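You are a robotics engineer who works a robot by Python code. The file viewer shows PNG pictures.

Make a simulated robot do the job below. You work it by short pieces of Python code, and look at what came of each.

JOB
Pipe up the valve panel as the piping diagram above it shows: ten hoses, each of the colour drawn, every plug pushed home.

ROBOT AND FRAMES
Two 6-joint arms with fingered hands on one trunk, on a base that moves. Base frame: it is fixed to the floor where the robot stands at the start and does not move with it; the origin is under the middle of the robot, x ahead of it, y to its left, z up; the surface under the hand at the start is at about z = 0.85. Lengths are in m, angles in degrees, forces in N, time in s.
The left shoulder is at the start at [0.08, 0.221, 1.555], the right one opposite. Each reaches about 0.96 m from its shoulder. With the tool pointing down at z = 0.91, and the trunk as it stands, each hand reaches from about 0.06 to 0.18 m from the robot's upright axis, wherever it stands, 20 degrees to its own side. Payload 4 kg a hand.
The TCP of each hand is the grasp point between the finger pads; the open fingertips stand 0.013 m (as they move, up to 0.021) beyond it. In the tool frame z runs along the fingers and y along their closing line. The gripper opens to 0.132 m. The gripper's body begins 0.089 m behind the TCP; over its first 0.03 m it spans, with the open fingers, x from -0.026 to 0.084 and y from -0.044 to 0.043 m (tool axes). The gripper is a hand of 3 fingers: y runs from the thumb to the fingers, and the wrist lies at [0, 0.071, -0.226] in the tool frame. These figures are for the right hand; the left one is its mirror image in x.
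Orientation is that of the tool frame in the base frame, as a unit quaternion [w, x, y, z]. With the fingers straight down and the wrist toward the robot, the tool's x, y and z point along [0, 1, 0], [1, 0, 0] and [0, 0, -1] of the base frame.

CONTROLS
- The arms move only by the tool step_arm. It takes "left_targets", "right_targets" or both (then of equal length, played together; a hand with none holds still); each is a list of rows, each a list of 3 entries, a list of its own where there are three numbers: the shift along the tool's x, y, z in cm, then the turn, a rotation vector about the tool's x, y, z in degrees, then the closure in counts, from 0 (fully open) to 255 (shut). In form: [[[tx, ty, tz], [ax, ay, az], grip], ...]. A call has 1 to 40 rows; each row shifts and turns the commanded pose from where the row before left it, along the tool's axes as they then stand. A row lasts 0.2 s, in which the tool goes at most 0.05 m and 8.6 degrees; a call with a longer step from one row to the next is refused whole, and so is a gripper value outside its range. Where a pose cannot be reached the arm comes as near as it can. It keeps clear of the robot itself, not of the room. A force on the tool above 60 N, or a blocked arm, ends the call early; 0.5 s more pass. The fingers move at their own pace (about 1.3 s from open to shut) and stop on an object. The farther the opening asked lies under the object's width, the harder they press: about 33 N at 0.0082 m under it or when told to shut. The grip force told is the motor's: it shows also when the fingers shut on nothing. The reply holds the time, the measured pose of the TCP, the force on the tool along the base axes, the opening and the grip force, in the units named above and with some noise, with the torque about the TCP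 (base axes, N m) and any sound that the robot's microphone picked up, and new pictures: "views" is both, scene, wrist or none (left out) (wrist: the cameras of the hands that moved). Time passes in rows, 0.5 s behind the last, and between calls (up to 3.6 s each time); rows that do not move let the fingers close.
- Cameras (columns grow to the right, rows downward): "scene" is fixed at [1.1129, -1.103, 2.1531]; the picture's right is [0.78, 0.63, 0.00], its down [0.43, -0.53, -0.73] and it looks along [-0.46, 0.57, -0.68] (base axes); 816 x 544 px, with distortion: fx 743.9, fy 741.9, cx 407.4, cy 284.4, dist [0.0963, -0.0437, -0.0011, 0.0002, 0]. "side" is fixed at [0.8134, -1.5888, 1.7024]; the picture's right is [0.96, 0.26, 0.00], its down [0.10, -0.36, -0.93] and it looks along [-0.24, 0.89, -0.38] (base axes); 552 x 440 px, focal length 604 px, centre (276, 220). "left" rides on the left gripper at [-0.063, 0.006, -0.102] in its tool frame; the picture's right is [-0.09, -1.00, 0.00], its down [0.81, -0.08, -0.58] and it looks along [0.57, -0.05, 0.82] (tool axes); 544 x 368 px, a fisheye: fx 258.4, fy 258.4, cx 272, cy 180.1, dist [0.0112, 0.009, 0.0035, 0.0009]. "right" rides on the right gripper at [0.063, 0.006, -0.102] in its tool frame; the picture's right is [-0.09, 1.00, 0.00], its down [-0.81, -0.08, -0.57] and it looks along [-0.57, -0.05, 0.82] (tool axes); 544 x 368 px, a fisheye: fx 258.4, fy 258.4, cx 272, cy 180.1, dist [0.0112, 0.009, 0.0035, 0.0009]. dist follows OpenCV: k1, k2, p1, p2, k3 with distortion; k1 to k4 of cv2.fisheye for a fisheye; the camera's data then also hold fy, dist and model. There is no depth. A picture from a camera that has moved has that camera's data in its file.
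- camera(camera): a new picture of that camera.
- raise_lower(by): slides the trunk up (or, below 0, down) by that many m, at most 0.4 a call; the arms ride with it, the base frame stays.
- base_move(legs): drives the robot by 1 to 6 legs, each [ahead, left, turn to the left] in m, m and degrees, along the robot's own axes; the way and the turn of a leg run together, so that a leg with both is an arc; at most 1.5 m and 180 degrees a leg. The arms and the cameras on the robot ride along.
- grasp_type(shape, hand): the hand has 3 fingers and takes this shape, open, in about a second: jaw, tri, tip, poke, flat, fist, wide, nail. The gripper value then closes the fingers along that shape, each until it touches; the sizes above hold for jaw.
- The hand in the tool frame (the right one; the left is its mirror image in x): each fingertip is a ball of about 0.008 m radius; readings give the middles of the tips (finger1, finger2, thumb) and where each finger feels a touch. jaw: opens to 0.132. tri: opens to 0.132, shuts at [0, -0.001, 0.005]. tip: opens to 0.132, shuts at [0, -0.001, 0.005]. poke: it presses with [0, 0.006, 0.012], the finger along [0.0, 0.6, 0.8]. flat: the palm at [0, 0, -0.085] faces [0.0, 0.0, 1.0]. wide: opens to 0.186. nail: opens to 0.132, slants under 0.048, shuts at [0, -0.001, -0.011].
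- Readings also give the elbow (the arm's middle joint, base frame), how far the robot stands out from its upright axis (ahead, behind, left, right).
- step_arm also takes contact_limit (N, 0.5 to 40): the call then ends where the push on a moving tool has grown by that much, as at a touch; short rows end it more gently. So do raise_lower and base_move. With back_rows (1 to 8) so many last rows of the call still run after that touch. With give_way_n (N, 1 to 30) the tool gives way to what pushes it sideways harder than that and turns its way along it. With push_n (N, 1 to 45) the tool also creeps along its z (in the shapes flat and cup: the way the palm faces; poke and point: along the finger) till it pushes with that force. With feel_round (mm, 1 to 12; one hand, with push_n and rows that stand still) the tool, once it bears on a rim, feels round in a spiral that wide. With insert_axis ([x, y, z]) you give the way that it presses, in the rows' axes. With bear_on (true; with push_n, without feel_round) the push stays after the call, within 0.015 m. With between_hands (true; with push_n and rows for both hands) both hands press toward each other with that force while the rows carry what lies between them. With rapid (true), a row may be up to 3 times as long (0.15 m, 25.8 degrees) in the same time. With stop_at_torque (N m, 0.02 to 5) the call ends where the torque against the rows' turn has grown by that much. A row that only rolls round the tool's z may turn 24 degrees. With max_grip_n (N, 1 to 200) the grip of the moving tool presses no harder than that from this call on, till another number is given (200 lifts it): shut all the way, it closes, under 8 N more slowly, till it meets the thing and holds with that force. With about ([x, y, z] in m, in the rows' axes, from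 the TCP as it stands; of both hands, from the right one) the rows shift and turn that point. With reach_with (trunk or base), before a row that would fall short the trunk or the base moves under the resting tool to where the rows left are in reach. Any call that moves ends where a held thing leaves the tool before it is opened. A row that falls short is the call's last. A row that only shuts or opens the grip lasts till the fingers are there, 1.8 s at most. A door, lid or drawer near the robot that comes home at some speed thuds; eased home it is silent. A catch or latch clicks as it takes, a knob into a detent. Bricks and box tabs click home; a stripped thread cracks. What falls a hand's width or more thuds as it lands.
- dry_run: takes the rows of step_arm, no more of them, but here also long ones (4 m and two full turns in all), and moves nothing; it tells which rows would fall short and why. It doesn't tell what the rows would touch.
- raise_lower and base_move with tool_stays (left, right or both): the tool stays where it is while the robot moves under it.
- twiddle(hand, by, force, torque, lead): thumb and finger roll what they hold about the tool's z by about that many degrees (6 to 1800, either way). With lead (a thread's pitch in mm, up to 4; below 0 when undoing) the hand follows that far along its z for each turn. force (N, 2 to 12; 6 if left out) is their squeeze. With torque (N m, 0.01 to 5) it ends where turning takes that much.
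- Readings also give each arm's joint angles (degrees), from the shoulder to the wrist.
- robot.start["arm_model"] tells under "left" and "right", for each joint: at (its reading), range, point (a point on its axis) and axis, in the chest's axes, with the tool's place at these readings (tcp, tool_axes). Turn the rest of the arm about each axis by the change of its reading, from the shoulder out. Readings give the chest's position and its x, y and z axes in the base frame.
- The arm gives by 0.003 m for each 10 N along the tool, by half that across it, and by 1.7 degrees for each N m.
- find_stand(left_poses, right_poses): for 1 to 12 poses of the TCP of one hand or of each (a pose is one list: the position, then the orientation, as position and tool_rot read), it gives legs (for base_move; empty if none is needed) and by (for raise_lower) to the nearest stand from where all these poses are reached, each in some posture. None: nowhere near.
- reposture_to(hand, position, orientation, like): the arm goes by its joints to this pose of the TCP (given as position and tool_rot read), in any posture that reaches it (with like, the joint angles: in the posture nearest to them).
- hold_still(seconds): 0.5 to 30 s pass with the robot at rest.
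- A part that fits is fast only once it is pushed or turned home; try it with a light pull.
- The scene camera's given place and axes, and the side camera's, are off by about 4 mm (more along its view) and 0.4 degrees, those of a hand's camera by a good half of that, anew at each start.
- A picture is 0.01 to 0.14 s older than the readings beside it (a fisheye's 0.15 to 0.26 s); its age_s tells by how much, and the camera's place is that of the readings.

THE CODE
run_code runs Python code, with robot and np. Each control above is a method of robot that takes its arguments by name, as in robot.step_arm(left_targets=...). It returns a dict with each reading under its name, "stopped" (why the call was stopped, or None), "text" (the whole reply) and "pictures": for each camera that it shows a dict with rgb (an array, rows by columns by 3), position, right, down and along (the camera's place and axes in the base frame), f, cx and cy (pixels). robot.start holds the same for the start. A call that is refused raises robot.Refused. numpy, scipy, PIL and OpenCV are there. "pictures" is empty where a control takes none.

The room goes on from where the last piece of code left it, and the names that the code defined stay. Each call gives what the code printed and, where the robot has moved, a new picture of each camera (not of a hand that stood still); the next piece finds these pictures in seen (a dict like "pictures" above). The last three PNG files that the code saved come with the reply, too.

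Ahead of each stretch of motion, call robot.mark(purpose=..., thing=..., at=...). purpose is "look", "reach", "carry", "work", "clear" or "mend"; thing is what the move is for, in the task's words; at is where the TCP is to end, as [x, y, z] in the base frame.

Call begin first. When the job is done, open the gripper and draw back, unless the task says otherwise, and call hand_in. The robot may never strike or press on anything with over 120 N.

Request:
begin()

```text
The code runs in /workdir/runs/start0.
clock: 0.0
left_position: [0.59, 0.0911, 1.0235]
left_tool_rot: [0.213, 0.685, 0.685, 0.127]
left_contact_force: [1.3, 0.2, 0.3]
left_moment: [0.0, -0.01, 0.0]
left_finger_gap: 0.1318
left_grasp_force: 0.1
left_shape: jaw
left_fingertips: [[-0.0122, 0.0744, 0.0051], [0.0125, 0.0736, 0.0056], [-0.0003, -0.0751, 0.0042]]
left_joint angles: [-12.3, 15.1, 0.0, 90.1, 9.7, -115.4, 13.3]
left_elbow: [0.2138, 0.1917, 1.2044]
right_position: [0.5691, -0.3991, 0.9425]
right_tool_rot: [0.0, 0.707, 0.707, 0.0]
right_contact_force: [0.5, -1.1, 0.0]
right_moment: [0.01, 0.01, 0.01]
right_finger_gap: 0.1321
right_grasp_force: 0.1
right_shape: jaw
right_fingertips: [[0.0124, 0.0735, 0.0052], [-0.0122, 0.0739, 0.0043], [-0.0004, -0.0752, 0.0048]]
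right_joint angles: [17.7, 37.4, 0.0, 40.3, -12.5, -115.7, -19.3]
right_elbow: [0.3257, -0.301, 1.2824]
trunk travel left (down, up): [-0.808, 0.032]
robot x, y, heading: [-0.0019, 0.0024, -0.0]
stands out: [0.702, 0.29, 0.305, 0.449]
chest position: [0.0041, 0.0002, 1.5549]
chest axes: [[1.0, 0.0, -0.003], [0.0, 1.0, 0.0008], [0.003, -0.0008, 1.0]]
at 0 s; pictures: scene, right, left, side
```

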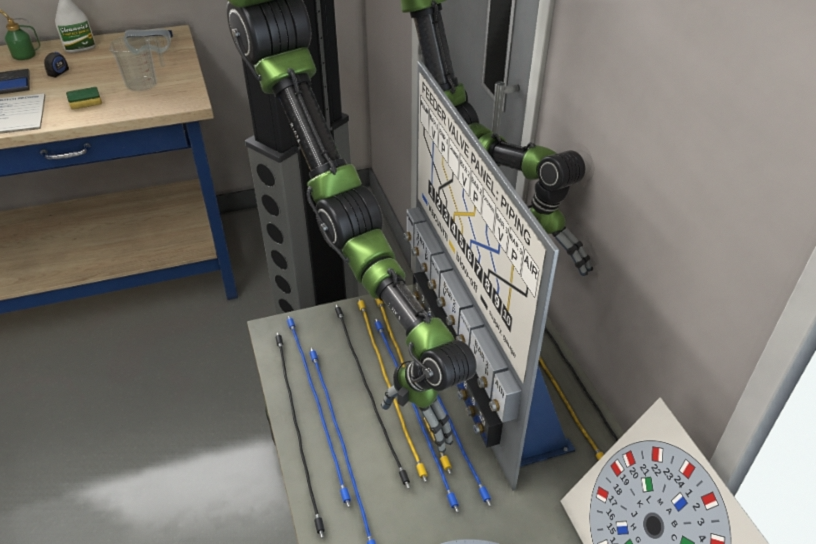

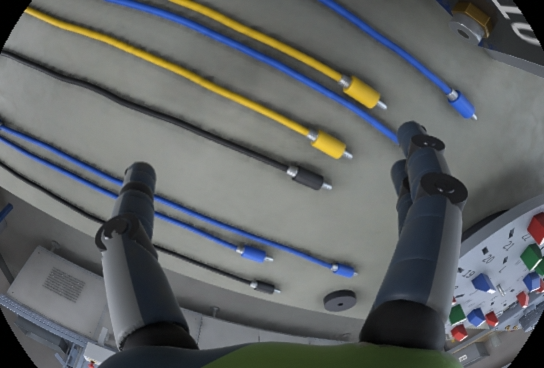

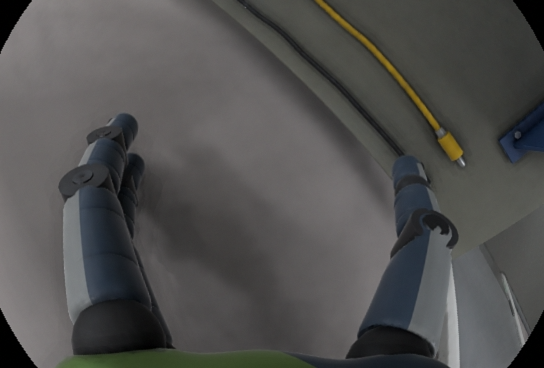

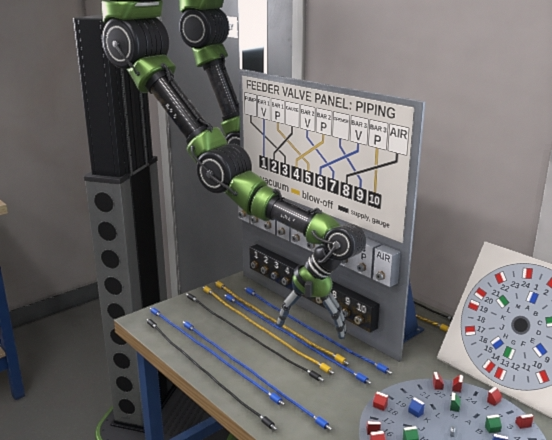

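```python
import cv2, json
from PIL import Image
print(robot.start.keys())
P0 = robot.start['pictures']
for k,v in P0.items():
    print(k, {a:(b if a!='rgb' else b.shape) for a,b in v.items()})
print(json.dumps(robot.start['arm_model'], default=str))
def crop(pic, box, s, name):
    im = pic['rgb'] if isinstance(pic, dict) else pic
    x0,y0,x1,y1 = box
    c = cv2.resize(np.ascontiguousarray(im[y0:y1,x0:x1]), None, fx=s, fy=s, interpolation=cv2.INTER_CUBIC)
    Image.fromarray(c).save(name)
crop(P0['side'], (225,60,435,370), 4, 'a.png')
crop(P0['scene'], (380,50,580,500), 3, 'b.png')
crop(P0['scene'], (240,280,620,544), 3, 'c.png')
```

```text
dict_keys(['stopped', 'text', 'clock', 'left_position', 'left_tool_rot', 'left_contact_force', 'left_moment', 'left_finger_gap', 'left_grasp_force', 'left_shape', 'left_fingertips', 'left_joint angles', 'left_elbow', 'right_position', 'right_tool_rot', 'right_contact_force', 'right_moment', 'right_finger_gap', 'right_grasp_force', 'right_shape', 'right_fingertips', 'right_joint angles', 'right_elbow', 'trunk travel left (down, up)', 'robot x, y, heading', 'stands out', 'chest position', 'chest axes', 'pictures', 'arm_model'])
scene {'position': array([ 1.1129, -1.103 ,  2.1531]), 'right': array([0.7786, 0.6275, 0.    ]), 'down': array([ 0.4285, -0.5317, -0.7305]), 'along': array([-0.4584,  0.5688, -0.6829]), 'f': 743.9, 'cx': 407.4, 'cy': 284.4, 'fy': 741.9, 'dist': array([ 0.0963, -0.0437, -0.0011,  0.0002,  0.    ]), 'model': 'radial', 'age_s': 0.094, 'rgb': (544, 816, 3)}
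right {'position': array([ 0.5742, -0.3359,  1.0443]), 'right': array([ 0.9957, -0.0927, -0.0011]), 'down': array([-0.0753, -0.8153,  0.574 ]), 'along': array([-0.054 , -0.5715, -0.8188]), 'f': 258.4, 'cx': 272.0, 'cy': 180.1, 'fy': 258.4, 'dist': array([0.0112, 0.009 , 0.0035, 0.0009]), 'model': 'fisheye', 'age_s': 0.182, 'rgb': (368, 544, 3)}
left {'position': array([0.5451, 0.0385, 1.1236]), 'right': array([-0.8825, -0.1226, -0.4541]), 'down': array([-0.313 ,  0.8737,  0.3721]), 'along': array([ 0.3511,  0.4706, -0.8095]), 'f': 258.4, 'cx': 272.0, 'cy': 180.1, 'fy': 258.4, 'dist': array([0.0112, 0.009 , 0.0035, 0.0009]), 'model': 'fisheye', 'age_s': 0.246, 'rgb': (368, 544, 3)}
side {'position': array([ 0.8134, -1.5888,  1.7024]), 'right': array([0.965 , 0.2624, 0.    ]), 'down': array([ 0.0989, -0.3638, -0.9262]), 'along': array([-0.243 ,  0.8938, -0.377 ]), 'f': 604.4, 'cx': 276.0, 'cy': 220.0, 'age_s': 0.068, 'rgb': (440, 552, 3)}
{"left": {"at": [-12.3, 15.1, 0.0, 90.1, 9.71, -115.35, 13.28], "range": [[-107.0, 107.0], [-66.0, 124.0], [0.0, 0.0], [2.0, 147.0], [-164.0, 164.0], [-115.0, 115.0], [-172.0, 172.0]], "point": [[0.075, 0.2221, 0.1038], [0.0754, 0.222, 0.0002], [0.1043, 0.2157, -0.1083], [0.2077, 0.1931, -0.3515], [0.3206, 0.1685, -0.3591], [0.5397, 0.1208, -0.2974], [0.5253, 0.113, -0.3655]], "axis": [[-0.003, 0.0008, 1.0], [-0.213, -0.9771, 0.0001], [0.0, 0.0, 0.0], [-0.213, -0.9771, 0.0001], [-0.9421, 0.2053, -0.2652], [-0.2536, -0.9535, 0.1627], [0.205, 0.1114, 0.9724]], "slides": [false, false, false, false, false, false, false], "tcp": [0.5838, 0.0916, -0.5279], "tool_axes": [[0.0297, 0.9923, -0.1199], [0.8812, 0.0307, 0.4717], [0.4718, -0.1197, -0.8736]]}, "right": {"at": [17.75, 37.39, 0.0, 40.28, -12.53, -115.66, -19.29], "range": [[-107.0, 107.0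], [-66.0, 124.0], [0.0, 0.0], [2.0, 147.0], [-164.0, 164.0], [-115.0, 115.0], [-172.0, 172.0]], "point": [[0.075, -0.2196, 0.1041], [0.0754, -0.2196, 0.0005], [0.1407, -0.2405, -0.0886], [0.3218, -0.2985, -0.2736], [0.4161, -0.3286, -0.3337], [0.6326, -0.3979, -0.3826], [0.5879, -0.398, -0.4365]], "axis": [[0.003, -0.0008, -1.0], [-0.3048, -0.9524, -0.0002], [0.0, 0.0, 0.0], [-0.3048, -0.9524, -0.0002], [0.9311, -0.298, -0.2105], [-0.2541, -0.9437, 0.2119], [-0.6391, -0.0006, -0.7691]], "slides": [false, false, false, false, false, false, false], "tcp": [0.563, -0.3981, -0.6086], "tool_axes": [[0.0001, 1.0, -0.0008], [1.0, -0.0001, 0.0048], [0.0048, -0.0008, -1.0]]}}
at 0 s; pictures: a.png, b.png, c.png
```

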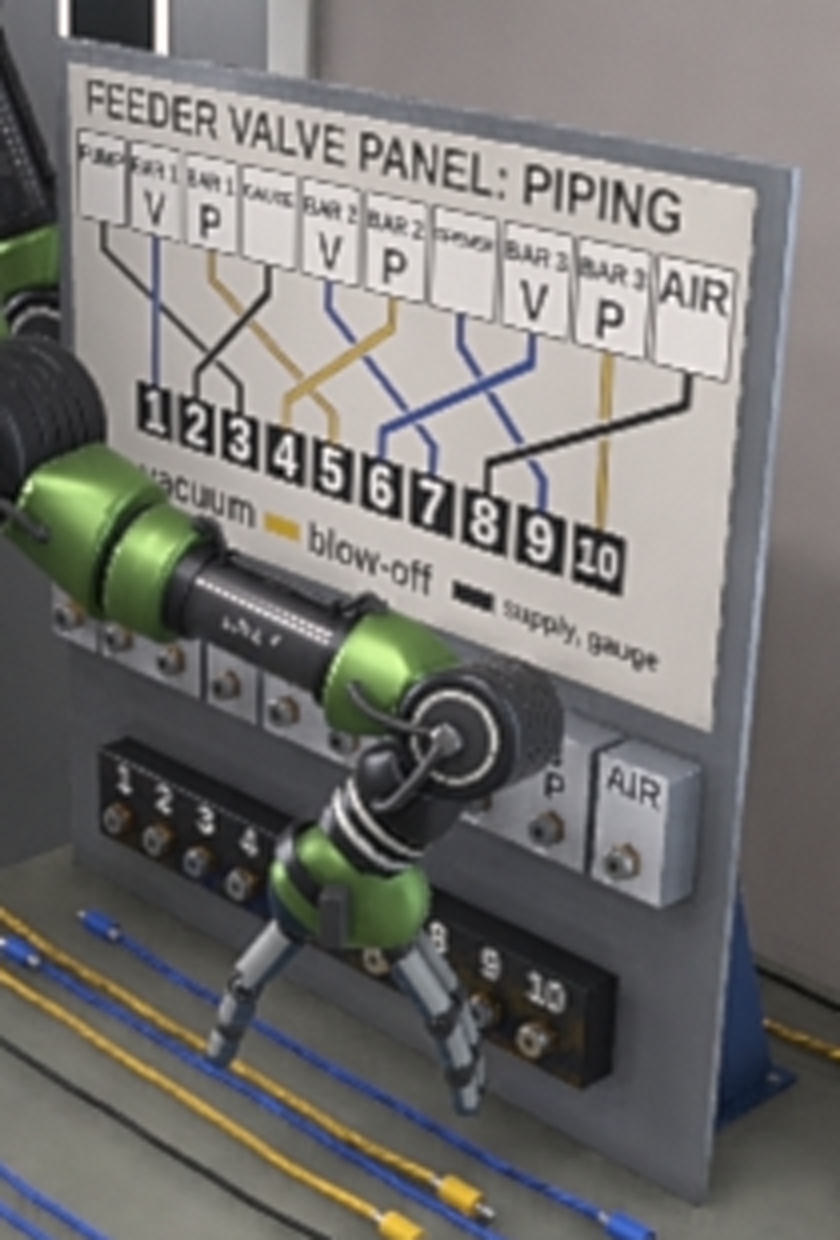

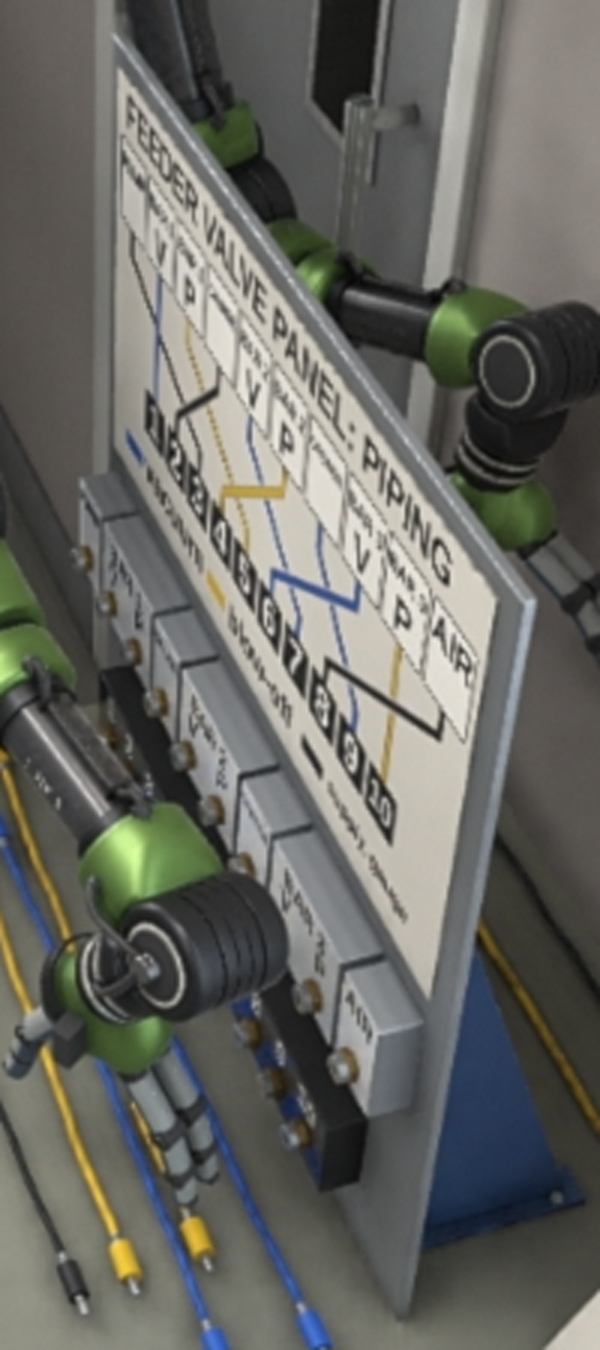

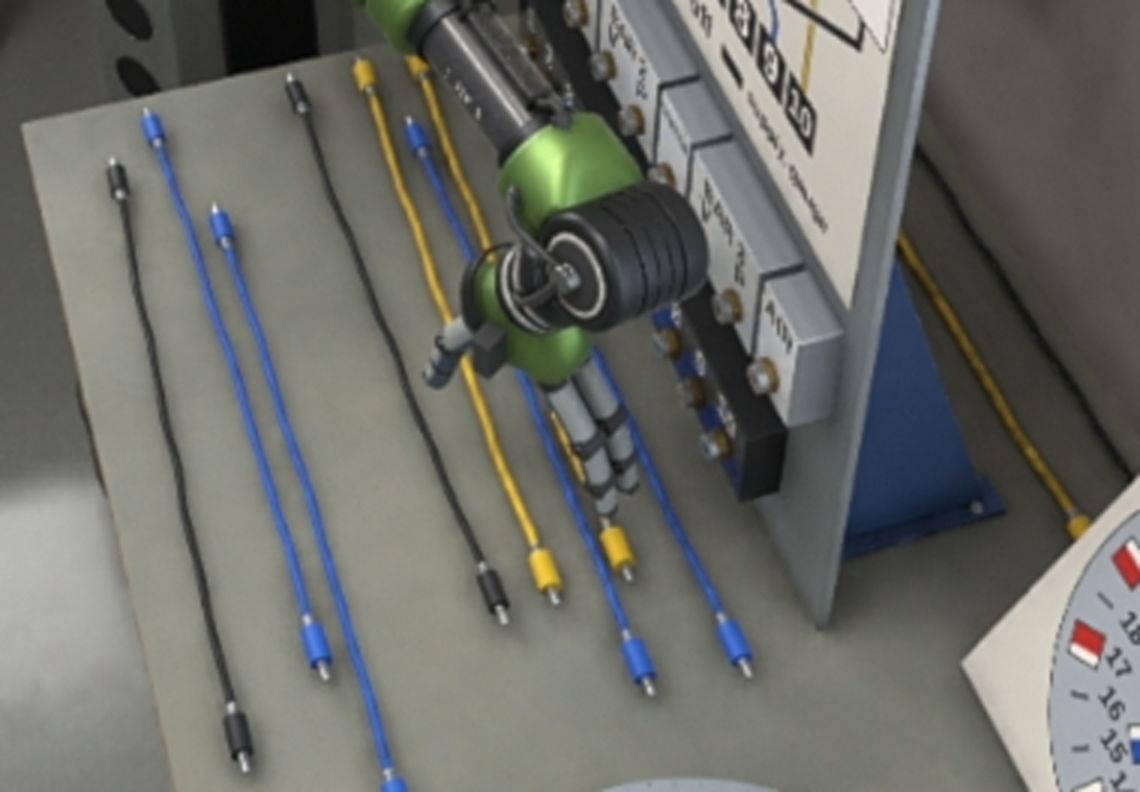

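```python
from scipy.spatial.transform import Rotation as Rot
np.set_printoptions(precision=4, suppress=True, linewidth=160)
def camR(p): return np.array([p['right'],p['down'],p['along']])
def Kmat(p): return np.array([[p['f'],0,p['cx']],[0,p.get('fy',p['f']),p['cy']],[0,0,1.]])
def ray(p,uv):
    uv=np.array(uv,float).reshape(-1,1,2)
    m=p.get('model')
    if m=='fisheye': n=cv2.fisheye.undistortPoints(uv,Kmat(p),np.array(p['dist'],float))
    elif m=='radial': n=cv2.undistortPoints(uv,Kmat(p),np.array(p['dist'],float))
    else: n=cv2.undistortPoints(uv,Kmat(p),None)
    n=n.reshape(-1,2); d=np.c_[n,np.ones(len(n))]@camR(p)
    d/=np.linalg.norm(d,axis=1)[:,None]
    return d[0] if len(d)==1 else d
def proj(p,X):
    X=np.array(X,float).reshape(-1,3); c=(X-p['position'])@camR(p).T
    m=p.get('model')
    if m=='fisheye':
        r=np.hypot(c[:,0],c[:,1]); th=np.arctan2(r,c[:,2]); k=p['dist']
        td=th*(1+k[0]*th**2+k[1]*th**4+k[2]*th**6+k[3]*th**8)
        s=td/np.maximum(r,1e-12)
        uv=np.c_[p['f']*c[:,0]*s+p['cx'],p['fy']*c[:,1]*s+p['cy']]
    else:
        uv,_=cv2.projectPoints(c.reshape(-1,1,3),np.zeros(3),np.zeros(3),Kmat(p),np.array(p['dist'],float) if m=='radial' else None)
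        uv=uv.reshape(-1,2)
    return uv[0] if len(uv)==1 else uv
def onz(p,uv,z):
    d=ray(p,uv); 
    if d.ndim==1: return p['position']+d*(z-p['position'][2])/d[2]
    return p['position']+d*((z-p['position'][2])/d[:,2])[:,None]
def tri(obs):
    A=np.zeros((3,3));b=np.zeros(3)
    for p,uv in obs:
        d=ray(p,uv);M=np.eye(3)-np.outer(d,d);A+=M;b+=M@p['position']
    X=np.linalg.solve(A,b)
    return X,[np.round(proj(p,X)-np.array(uv),1) for p,uv in obs]
sc,sd=P0['scene'],P0['side']
def A(u,v): return (225+(u+.5)/4-.5,60+(v+.5)/4-.5)
def B(u,v): return (380+(u+.5)/3-.5,50+(v+.5)/3-.5)
def C(u,v): return (240+(u+.5)/3-.5,280+(v+.5)/3-.5)
print('panel top right',tri([(sd,A(793,168)),(sc,B(527,603))]))
print('panel top left',tri([(sd,A(58,42)),(sc,B(113,35))]))
print('panel bot right',tri([(sd,A(703,1203)),(sc,B(402,1320))]))
print('AIR',tri([(sd,A(618,865)),(sc,B(340,1070))]))
print('B3P',tri([(sd,A(541,832)),(sc,B(303,998))]))
print('PUMP',tri([(sd,A(62,618)),(sc,B(78,560))]))
print('10',tri([(sd,A(530,1044)),(sc,B(290,1137))]))
print('table corner',tri([(sd,(115,321)),(sc,C(22,125))]))
crop(P0['side'], (100,240,552,440), 3, 'a.png')
crop(P0['scene'], (500,300,816,544), 3, 'b.png')
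crop(P0['right'], (0,0,544,368), 2, 'c.png')
```

```text
panel top right (array([ 0.7766, -0.3505,  1.469 ]), [array([-1.6, -1.1]), array([1.8, 2.1])])
panel top left (array([ 0.2821, -0.0327,  1.4711]), [array([-2.4, -2.2]), array([2.9, 3.5])])
panel bot right (array([ 0.7791, -0.3547,  0.8581]), [array([-1.5, -1. ]), array([1.3, 1.8])])
AIR (array([ 0.7163, -0.3628,  1.0776]), [array([-1.4, -1. ]), array([1.3, 1.7])])
B3P (array([ 0.6682, -0.3311,  1.077 ]), [array([-1.6, -1.1]), array([1.5, 2. ])])
PUMP (array([ 0.2968, -0.0906,  1.0805]), [array([-1.6, -1.3]), array([1.7, 2. ])])
10 (array([ 0.6692, -0.3316,  0.9357]), [array([-1.5, -1.1]), array([1.3, 1.8])])
table corner (array([ 0.0355, -0.3715,  0.8587]), [array([-2.4, -1.9]), array([2.2, 2.5])])
at 0 s; pictures: a.png, b.png, c.png
```

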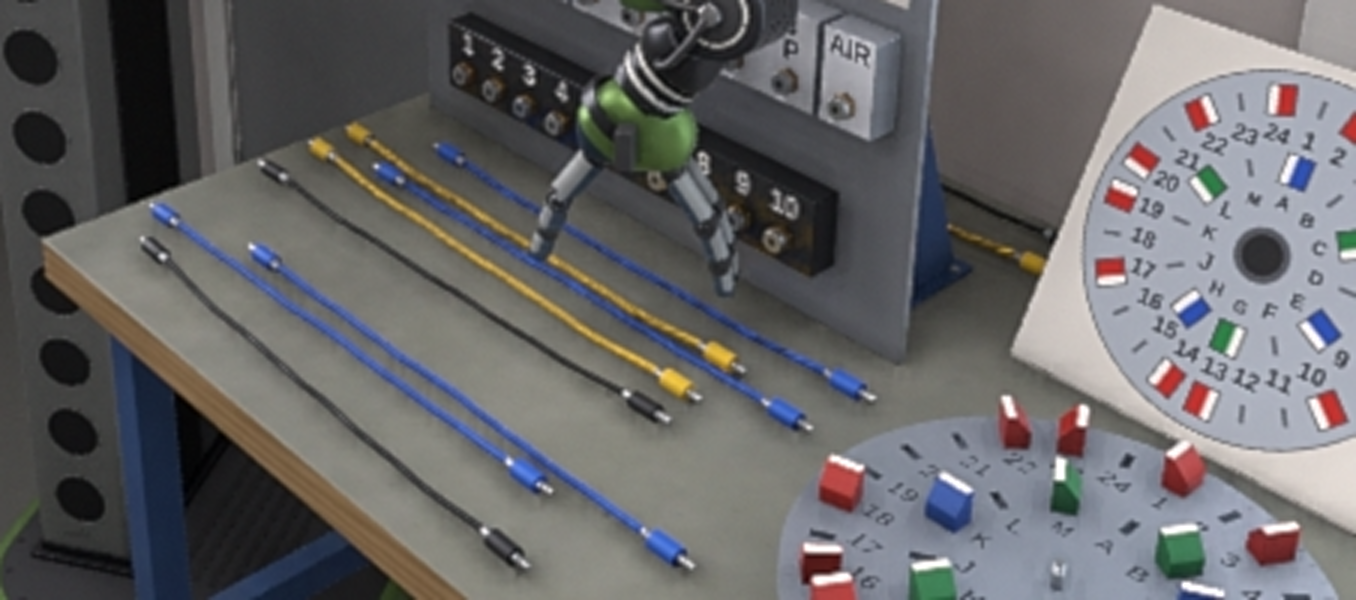

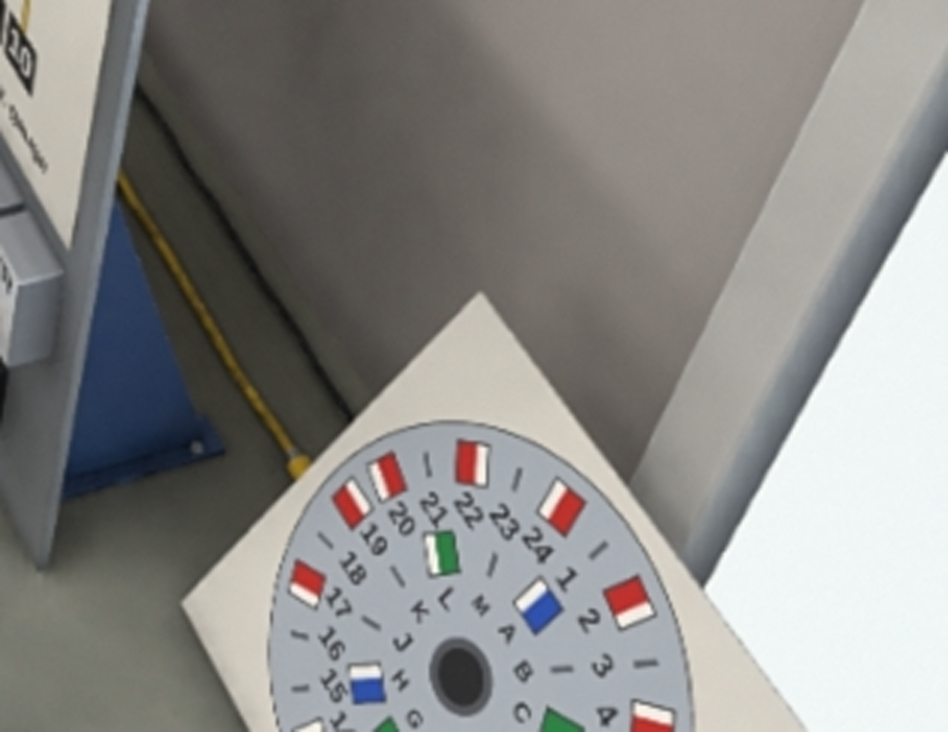

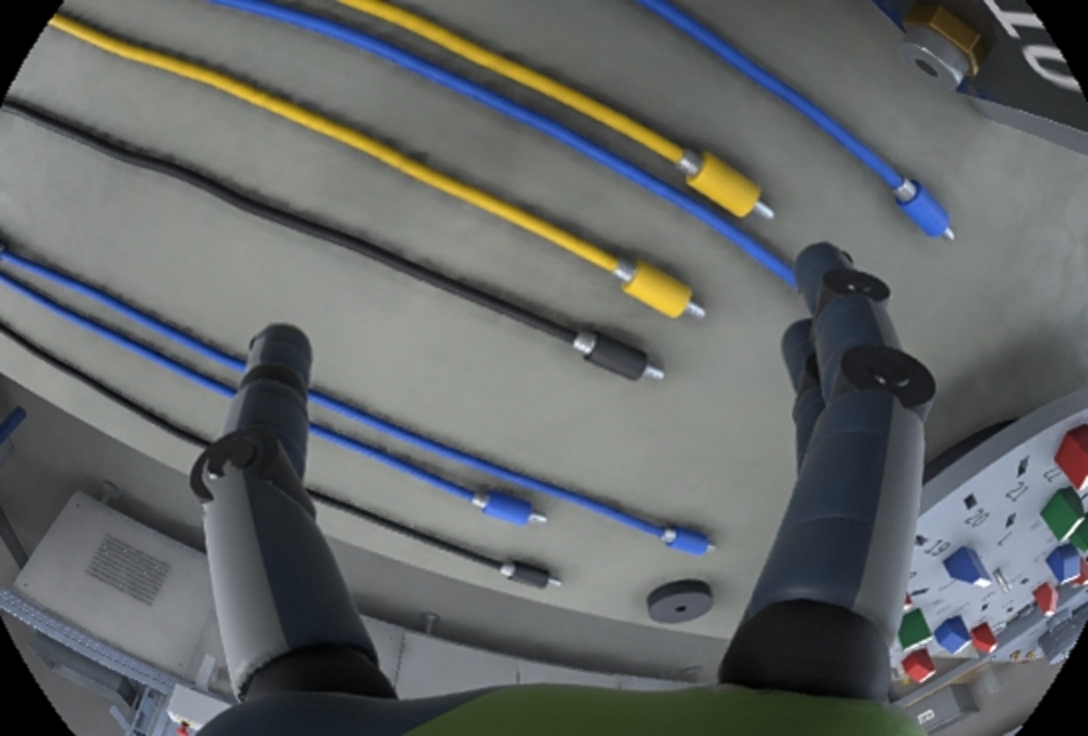

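```python
import time
ang=np.radians(-32.8)
ea=np.array([np.cos(ang),np.sin(ang),0]); eb=np.array([-np.sin(ang),np.cos(ang),0]); ez=np.array([0,0,1.])
O=np.array([0.529,-0.192,0])
RP=np.array([ea,eb,ez]).T
def W(a,b=None,z=None):
    p=np.array(a,float) if b is None else np.array([a,b,z],float)
    return p@RP.T+O
def Pn(X): return (np.array(X,float)-O)@RP
def ortho(p,ar,br,z,res,grid=0.1):
    a=np.arange(ar[0],ar[1],res); b=np.arange(br[1],br[0],-res)
    aa,bb=np.meshgrid(a,b); X=W(np.c_[aa.ravel(),bb.ravel(),np.full(aa.size,z)])
    uv=proj(p,X).astype(np.float32)
    c=(X-p['position'])@camR(p).T
    bad=(c[:,2]<0.05*np.linalg.norm(c,axis=1)) if p.get('model')=='fisheye' else (c[:,2]<0.7*np.linalg.norm(c,axis=1))
    uv[bad]=-10
    im=cv2.remap(p['rgb'],uv[:,0].reshape(aa.shape),uv[:,1].reshape(aa.shape),cv2.INTER_CUBIC)
    if grid:
        for g in np.arange(np.ceil(ar[0]/grid)*grid,ar[1],grid):
            x=int(round((g-ar[0])/res)); cv2.line(im,(x,0),(x,8),(255,0,0),1); cv2.putText(im,'%.2f'%g,(x-14,20),0,0.35,(255,0,0),1)
            for h in np.arange(np.ceil(br[0]/grid)*grid,br[1],grid):
                y=int(round((br[1]-h)/res)); cv2.drawMarker(im,(x,y),(255,0,0),cv2.MARKER_CROSS,5,1)
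        for h in np.arange(np.ceil(br[0]/grid)*grid,br[1],grid):
            y=int(round((br[1]-h)/res)); cv2.putText(im,'%.2f'%h,(0,y+4),0,0.35,(255,0,0),1)
    return im
def save(im,n): Image.fromarray(im).save(n)
i1=ortho(sc,(-0.45,0.75),(-0.6,0.45),0.855,0.0015); i2=ortho(sd,(-0.45,0.75),(-0.6,0.45),0.855,0.0015)
save(np.hstack([i1,i2]),'a.png')
i1=ortho(P0['right'],(-0.45,0.75),(-0.6,0.45),0.855,0.0015); i2=ortho(P0['left'],(-0.45,0.75),(-0.6,0.45),0.855,0.0015)
save(np.hstack([i1,i2]),'b.png')
i1=ortho(sc,(-2.5,1.0),(-2.2,1.0),0,0.005,0.5); i2=ortho(P0['right'],(-2.5,1.5),(-2.2,1.0),0,0.005,0.5)
save(np.hstack([i1,i2]),'c.png')
print(Pn([0,0,0]),Pn(robot.start['left_position']),Pn(robot.start['right_position']))
```

```text
[-0.5487 -0.1252  0.    ] [-0.1021  0.271   1.0235] [ 0.1459 -0.1524  0.9425]
at 0 s; pictures: a.png, b.png, c.png
```

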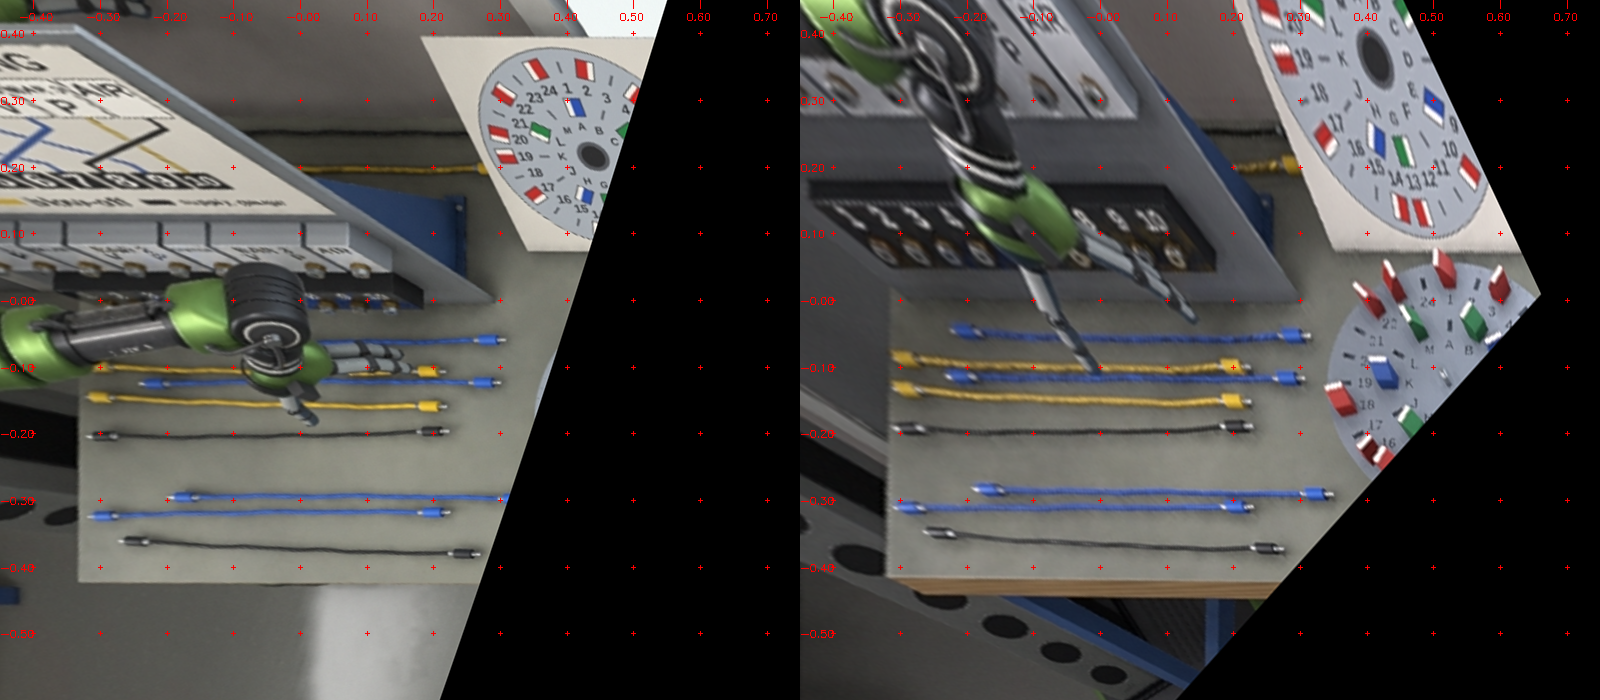

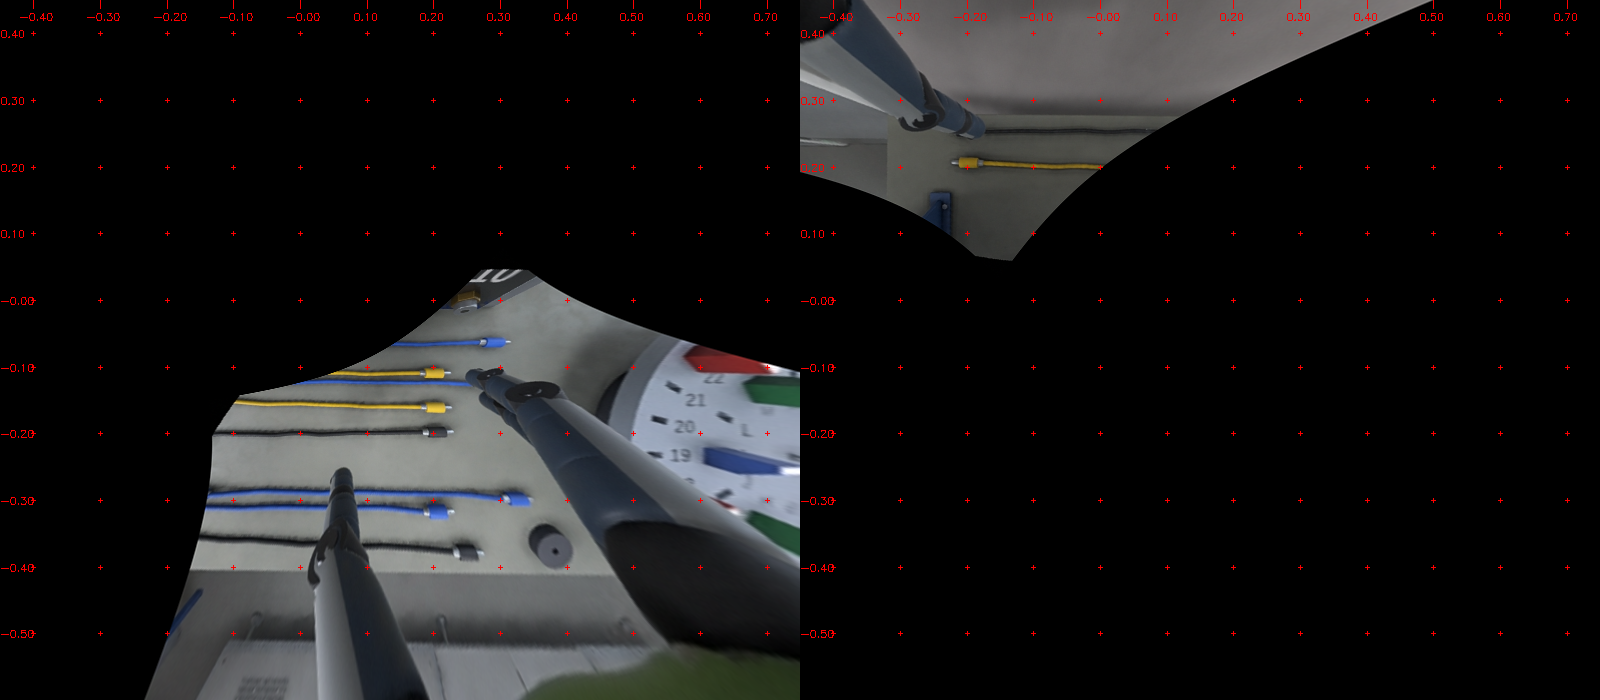

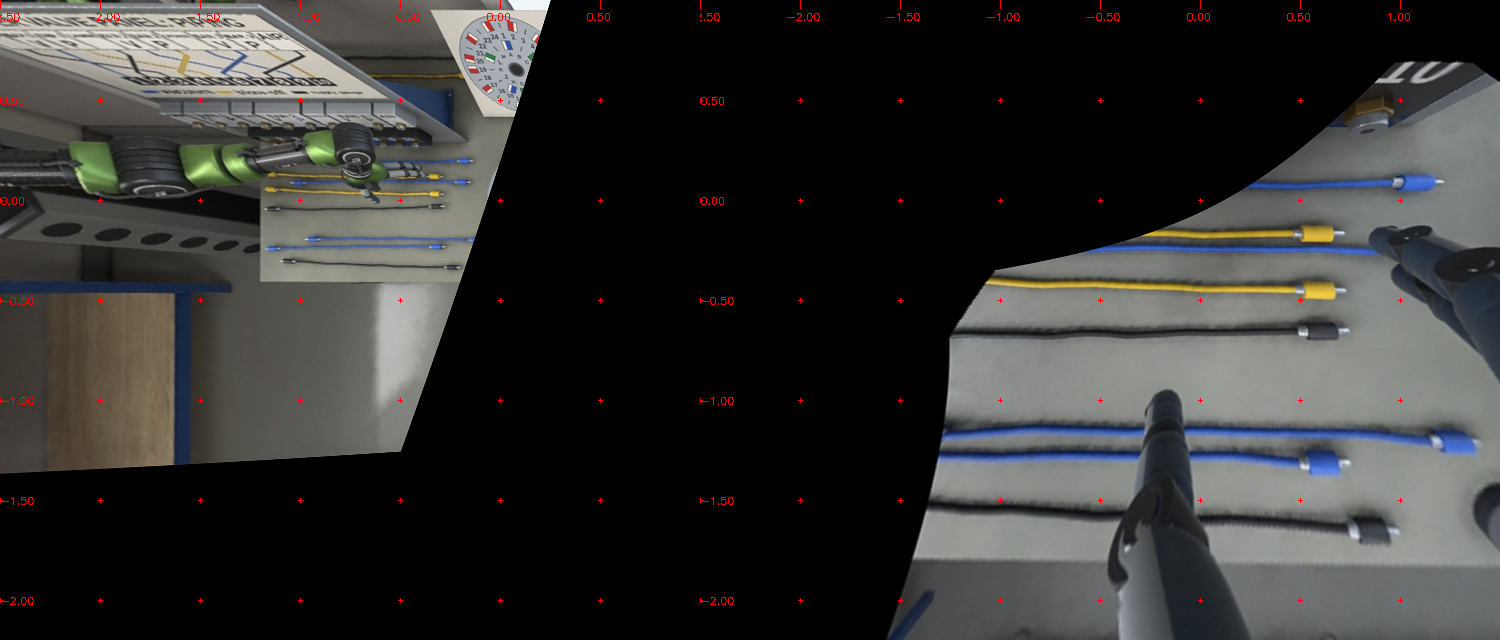

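```python
from scipy.optimize import least_squares
AM=robot.start['arm_model']
JI=[0,1,3,4,5,6]
def ortho3(M):
    u,s,vt=np.linalg.svd(M); return u@vt
class Arm:
    def __init__(s,h):
        m=AM[h]; s.h=h
        s.q0=np.array(m['at'])[JI]; s.rng=np.array(m['range'])[JI]
        s.p=np.array(m['point'])[JI]; s.ax=np.array(m['axis'])[JI]; s.ax/=np.linalg.norm(s.ax,axis=1)[:,None]
        s.t=np.array(m['tcp']); s.R=ortho3(np.array(m['tool_axes']).T)
        s.K=[np.array([[0,-a[2],a[1]],[a[2],0,-a[0]],[-a[1],a[0],0]]) for a in s.ax]; s.K2=[k@k for k in s.K]
    def fk(s,q,full=False):
        R=np.eye(3);t=np.zeros(3);ps=[];axs=[]
        d=np.radians(np.array(q)-s.q0)
        for i in range(6):
            ps.append(R@s.p[i]+t);axs.append(R@s.ax[i])
            Ri=np.eye(3)+np.sin(d[i])*s.K[i]+(1-np.cos(d[i]))*s.K2[i]
            t=t+R@(s.p[i]-Ri@s.p[i]);R=R@Ri
        if full: return R@s.t+t,R@s.R,np.array(ps),np.array(axs)
        return R@s.t+t,R@s.R
    def ik(s,p,R,q,it=60,lim=True):
        q=np.array(q,float)
        for k in range(it):
            t,Rt,ps,axs=s.fk(q,True)
            e=np.r_[p-t,0.25*cv2.Rodrigues(R@Rt.T)[0].ravel()]
            n=np.linalg.norm(e)
            if n<2e-5: break
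            J=np.vstack([np.cross(axs,t-ps).T,0.25*axs.T])
            dq=J.T@np.linalg.solve(J@J.T+(1e-5+0.02*n*n)*np.eye(6),e)
            m=np.abs(dq).max()
            if m>0.5: dq*=0.5/m
            q=q+np.degrees(dq)
            if lim: q=np.clip(q,s.rng[:,0],s.rng[:,1])
        return q,n
    def sols(s,p,R):
        out=[]
        w=p+R@np.array([0,0.071,-0.226]); y=np.degrees(np.arctan2(w[1]-s.p[1][1],w[0]-s.p[1][0]))*(1 if s.h=='left' else -1)
        for q5 in (-120,-40,40,120):
            for q6 in (-60,60):
                q,n=s.ik(p,R,[y,20,70,q5,q6,0],lim=False,it=40)
                q=(q+180)%360-180
                if n<1e-3 and q[2]>0 and abs(q[0])<150 and not any(np.abs(q-o).max()<2 for o in out): out.append(q)
        return out
    def margin(s,q): return np.minimum(q-s.rng[:,0],s.rng[:,1]-q).min()
ARM={'left':Arm('left'),'right':Arm('right')}
def q2R(q): return Rot.from_quat([q[1],q[2],q[3],q[0]]).as_matrix()
def R2q(R):
    q=Rot.from_matrix(R).as_quat(); return [float(q[3]),float(q[0]),float(q[1]),float(q[2])]
S=robot.start
Rc=ortho3(np.array(S['chest axes']).T); pc=np.array(S['chest position'])
for h in ARM:
    t,R,ps,axs=ARM[h].fk(ARM[h].q0,True)
    print(h,Rc@t+pc,S[h+'_position']); print(Rc@R); print(q2R(S[h+'_tool_rot']))
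    print('joints in tool',(ps-t)@R, axs@R)
    print(ARM[h].sols(t,R))
    print(ARM[h].fk([0,0,0,0,0,0],True))
crop(P0['left'], (0,0,544,368), 2, 'a.png')
crop(P0['scene'], (200,0,620,340), 3, 'b.png')
crop(P0['side'], (40,0,300,440), 2.5, 'c.png')
```

```text
left [0.5863 0.0922 1.0253] [0.59, 0.0911, 1.0235]
[[ 0.0293  0.8826  0.4692]
 [ 0.9924  0.0303 -0.119 ]
 [-0.1192  0.4691 -0.8751]]
[[ 0.0292  0.8844  0.4658]
 [ 0.9926  0.0292 -0.1178]
 [-0.1178  0.4658 -0.877 ]]
joints in tool [[ 0.0386 -0.1464 -0.8075]
 [ 0.051  -0.1949 -0.7168]
 [ 0.0684 -0.2451 -0.3437]
 [ 0.0483 -0.15   -0.2808]
 [ 0.      0.0708 -0.2257]
 [ 0.      0.0257 -0.172 ]] [[-0.1192  0.4691 -0.8751]
 [-0.9759 -0.2176  0.0164]
 [-0.9759 -0.2176  0.0164]
 [ 0.2076 -0.949  -0.2374]
 [-0.9733 -0.176  -0.1477]
 [ 0.      0.6428 -0.7661]]
[array([ -12.3 ,   15.1 ,   90.1 ,    9.71, -115.35,   13.28]), array([ -12.2907,   15.0869,   90.1294, -170.2915,  115.3661, -166.7287])]
(array([ 0.1691,  0.2213, -0.9348]), array([[-0.    ,  0.7641,  0.6451],
       [ 1.    ,  0.0005, -0.0005],
       [-0.0007,  0.6451, -0.7641]]), array([[ 0.075 ,  0.2221,  0.1038],
       [ 0.0754,  0.222 ,  0.0002],
       [ 0.1145,  0.2217, -0.3746],
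       [ 0.0768,  0.2216, -0.4841],
       [ 0.0776,  0.2215, -0.7167],
       [ 0.0778,  0.2215, -0.7868]]), array([[-0.003 ,  0.0008,  1.    ],
       [ 0.    , -1.    ,  0.0008],
       [ 0.    , -1.    ,  0.0008],
       [-0.003 ,  0.0007,  1.    ],
       [ 0.    , -1.    ,  0.0007],
       [-0.003 ,  0.0007,  1.    ]]))
right [ 0.5653 -0.3974  0.9443] [0.5691, -0.3991, 0.9425]
[[ 0.0001  1.      0.0018]
 [ 1.     -0.0001 -0.    ]
 [-0.      0.0018 -1.    ]]
[[ 0.  1.  0.]
 [ 1.  0.  0.]
 [ 0.  0. -1.]]
joints in tool [[ 0.1779 -0.4846 -0.7152]
 [ 0.178  -0.4847 -0.6116]
 [ 0.0993 -0.2396 -0.3362]
 [ 0.0693 -0.1456 -0.2757]
 [ 0.      0.0707 -0.2257]
 [-0.      0.0257 -0.172 ]] [[ 0.     -0.0018  1.    ]
 [-0.9524 -0.3047 -0.0005]
 [-0.9524 -0.3047 -0.0005]
 [-0.2977  0.9301  0.2152]
 [-0.9439 -0.253  -0.2124]
 [-0.0001 -0.6428  0.766 ]]
[array([  17.75  ,   37.39  ,   40.2801,  -12.53  , -115.66  ,  -19.29  ]), array([ 17.7593,  37.4373,  40.1952, 167.4676, 115.6159, 160.7065])]
(array([ 0.1692, -0.2203, -0.9345]), array([[ 0.    ,  0.7641,  0.6451],
       [ 1.    ,  0.0005, -0.0006],
       [-0.0007,  0.6451, -0.7641]]), array([[ 0.075 , -0.2196,  0.1041],
       [ 0.0754, -0.2196,  0.0005],
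       [ 0.1145, -0.22  , -0.3744],
       [ 0.0769, -0.22  , -0.4839],
       [ 0.0776, -0.2202, -0.7164],
       [ 0.0779, -0.2203, -0.7865]]), array([[ 0.003 , -0.0008, -1.    ],
       [ 0.0001, -1.    ,  0.0008],
       [ 0.0001, -1.    ,  0.0008],
       [ 0.003 , -0.0008, -1.    ],
       [ 0.0001, -1.    ,  0.0008],
       [ 0.0031, -0.0008, -1.    ]]))
at 0 s; pictures: a.png, b.png, c.png
```

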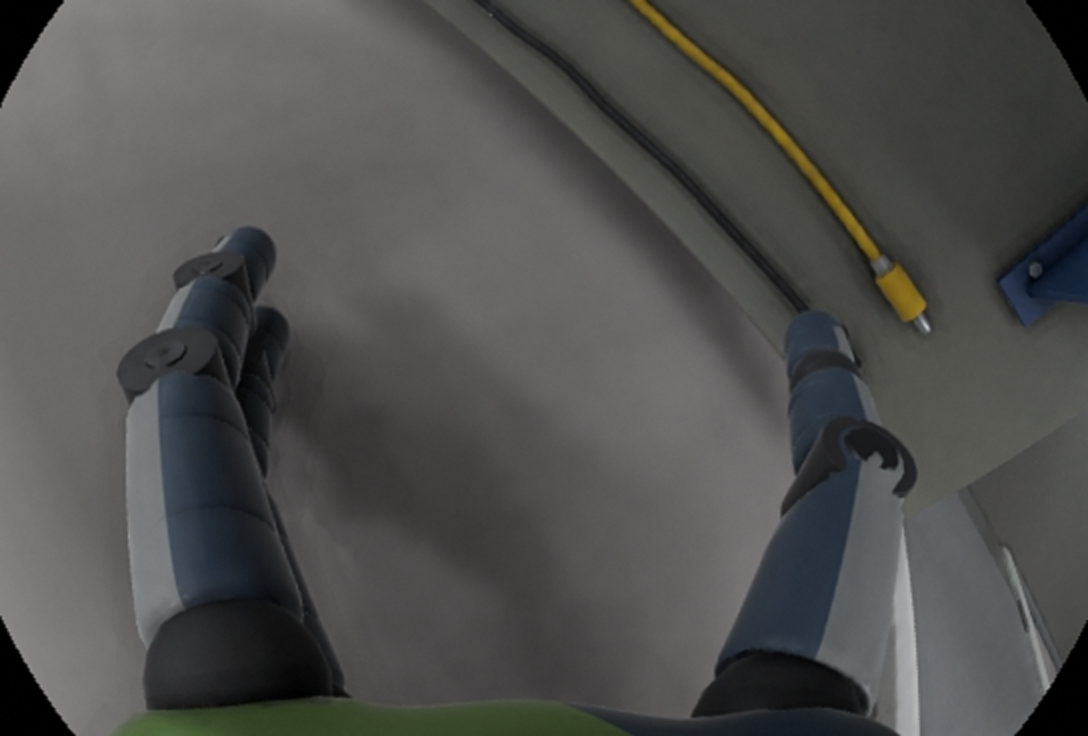

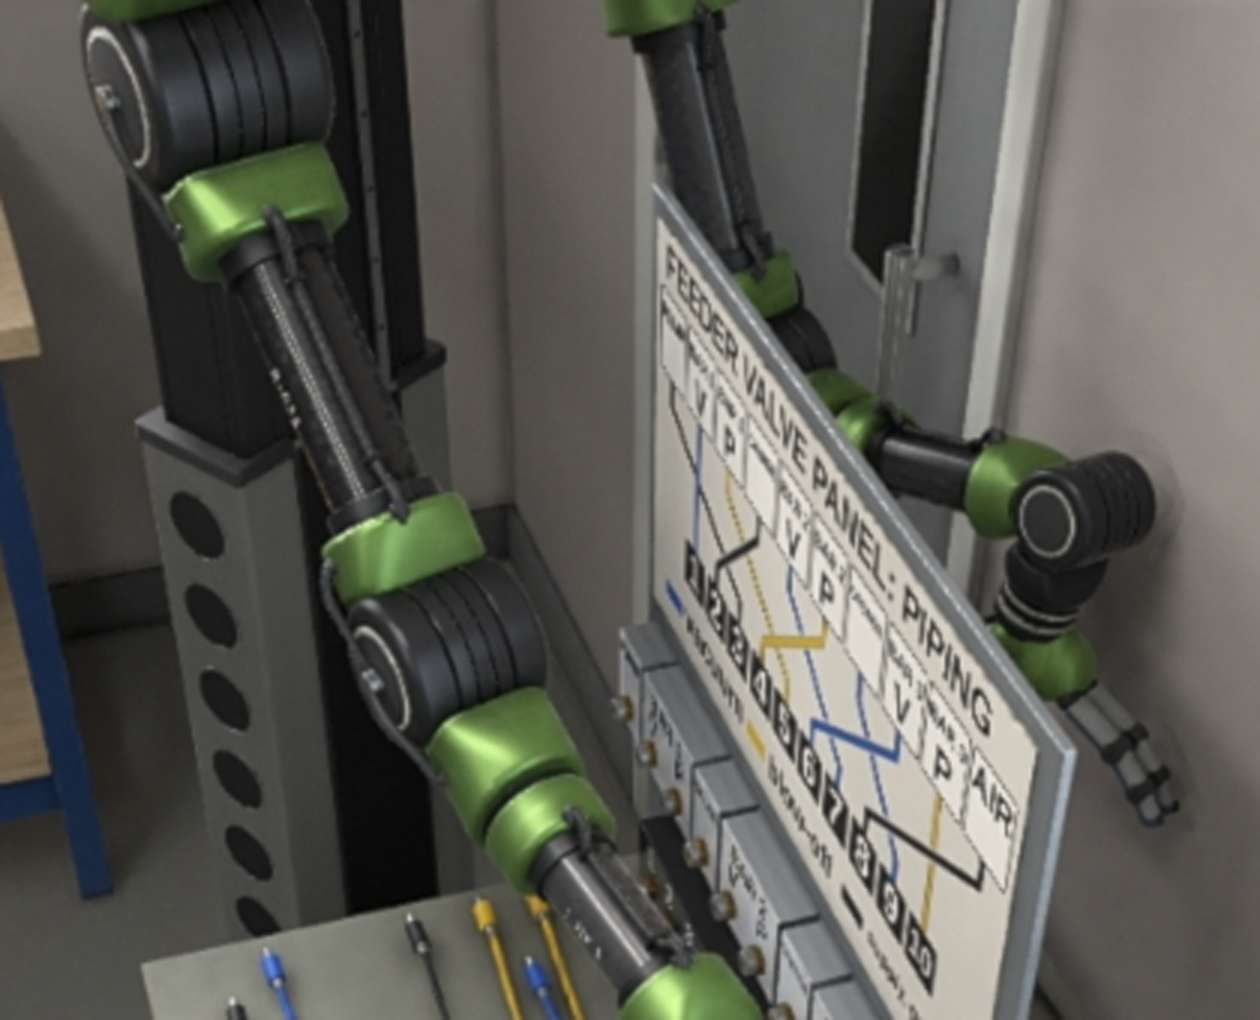

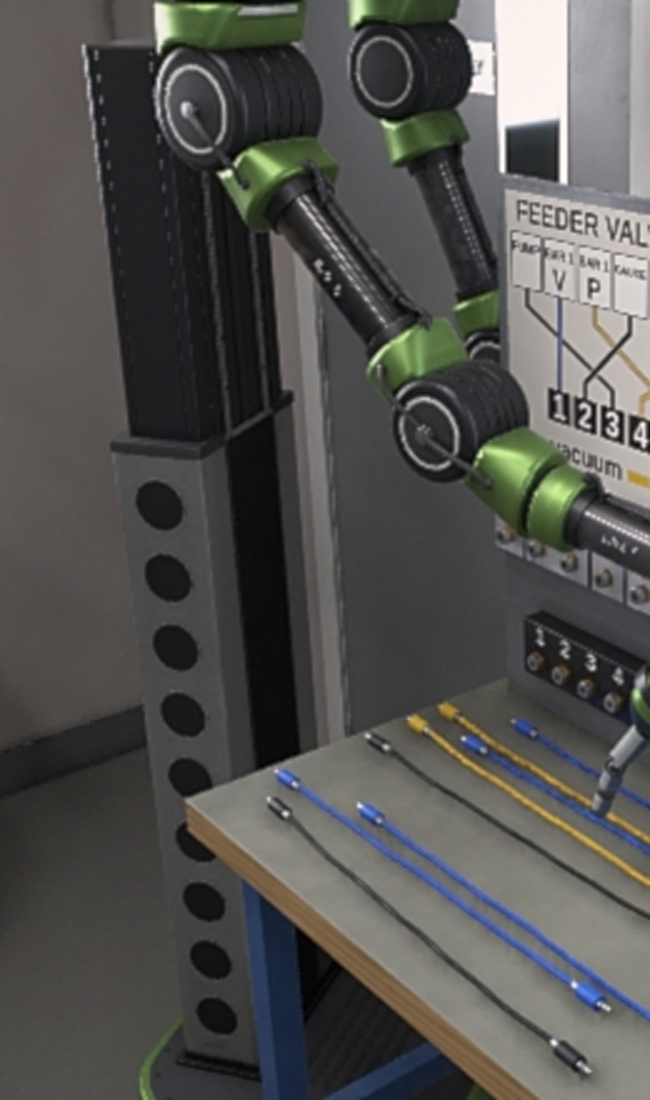

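```python
def cv(box,s): return lambda u,v:(box[0]+(u+.5)/s-.5,box[1]+(v+.5)/s-.5)
b_=cv((200,0),3); c_=cv((40,0),2.5)
for n,u,v in [('col fr',(243,474),(201,447)),('col br',(135,418),(111,443)),('col fl',(445,345),(292,394))]:
    X,e=tri([(sc,b_(*u)),(sd,c_(*v))]); print(n,X,Pn(X),e)
print('floor corner',Pn(onz(sc,b_(515,558),0)), 'bench leg',Pn(onz(sc,b_(110,893),0)))
print('bench top corner',Pn(onz(sc,(214,118),0.9)),Pn(onz(sc,(214,118),0.85)))
# ortho on the panel plane
def orthoP(p,ar,zr,b,res,grid=0.05):
    a=np.arange(ar[0],ar[1],res); z=np.arange(zr[1],zr[0],-res)
    aa,zz=np.meshgrid(a,z); X=W(np.c_[aa.ravel(),np.full(aa.size,b),zz.ravel()])
    uv=proj(p,X).astype(np.float32)
    c=(X-p['position'])@camR(p).T
    uv[c[:,2]<0.05*np.linalg.norm(c,axis=1)]=-10
    im=cv2.remap(p['rgb'],uv[:,0].reshape(aa.shape),uv[:,1].reshape(aa.shape),cv2.INTER_CUBIC)
    if grid:
        for g in np.arange(np.ceil(ar[0]/grid)*grid,ar[1],grid):
            x=int(round((g-ar[0])/res)); cv2.line(im,(x,0),(x,8),(255,0,0),1); cv2.putText(im,'%.2f'%g,(x-14,20),0,0.35,(255,0,0),1)
        for h in np.arange(np.ceil(zr[0]/grid)*grid,zr[1],grid):
            y=int(round((zr[1]-h)/res)); cv2.line(im,(0,y),(8,y),(255,0,0),1); cv2.putText(im,'%.2f'%h,(10,y+4),0,0.35,(255,0,0),1)
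    return im
def stack(cam,n=12):
    ps=[robot.camera(camera=cam)['pictures'][cam] for i in range(n)]
    p=dict(ps[-1]); p['rgb']=np.clip(np.mean([q['rgb'].astype(float) for q in ps],0),0,255).astype(np.uint8); return p
t=time.time(); r=robot.camera(camera='side'); print(r['text'], time.time()-t)
sd2=stack('side',6); sc2=stack('scene',6)
save(np.hstack([orthoP(sd2,(-0.32,0.32),(0.85,1.48),-0.001,0.0008),orthoP(sc2,(-0.32,0.32),(0.85,1.48),-0.001,0.0008)]),'a.png')
save(np.vstack([orthoP(sd2,(-0.32,0.32),(0.88,1.16),-0.042,0.0005),orthoP(sc2,(-0.32,0.32),(0.88,1.16),-0.042,0.0005)]),'b.png')
save(np.vstack([ortho(P0['left'],(-0.34,-0.04),(0.12,0.30),0.858,0.0003,0.02),ortho(P0['right'],(0.08,0.38),(-0.23,-0.03),0.858,0.0003,0.02)]),'c.png')
```

```text
col fr [-0.0439 -0.1341  1.1704] [-0.5129 -0.2616  1.1704] [array([1.8, 2. ]), array([-1.7, -1.4])]
col br [-0.1643 -0.1322  1.1677] [-0.6152 -0.3253  1.1677] [array([3.2, 3.4]), array([-2.9, -2.5])]
col fl [-0.0539  0.1144  1.1645] [-0.656  -0.0583  1.1645] [array([2.5, 3. ]), array([-2.3, -2. ])]
floor corner [-1.9361  0.331   0.    ] bench leg [-1.35   -0.4222  0.    ]
bench top corner [-1.2242 -0.3694  0.9   ] [-1.3123 -0.3662  0.85  ]
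taken 0.6717672348022461
Traceback (most recent call last):
  File "code5", line 29, in <module>
    save(np.vstack([ortho(P0['left'],(-0.34,-0.04),(0.12,0.30),0.858,0.0003,0.02),ortho(P0['right'],(0.08,0.38),(-0.23,-0.03),0.858,0.0003,0.02)]),'c.png')
         ~~~~~~~~~^^^^^^^^^^^^^^^^^^^^^^^^^^^^^^^^^^^^^^^^^^^^^^^^^^^^^^^^^^^^^^^^^^^^^^^^^^^^^^^^^^^^^^^^^^^^^^^^^^^^^^^^^^^^^^^^^^^^^^^^^^^^^^^^
ValueError: all the input array dimensions except for the concatenation axis must match exactly, but along dimension 1, the array at index 0 has size 1001 and the array at index 1 has size 1000
at 0 s; pictures: a.png, b.png
```

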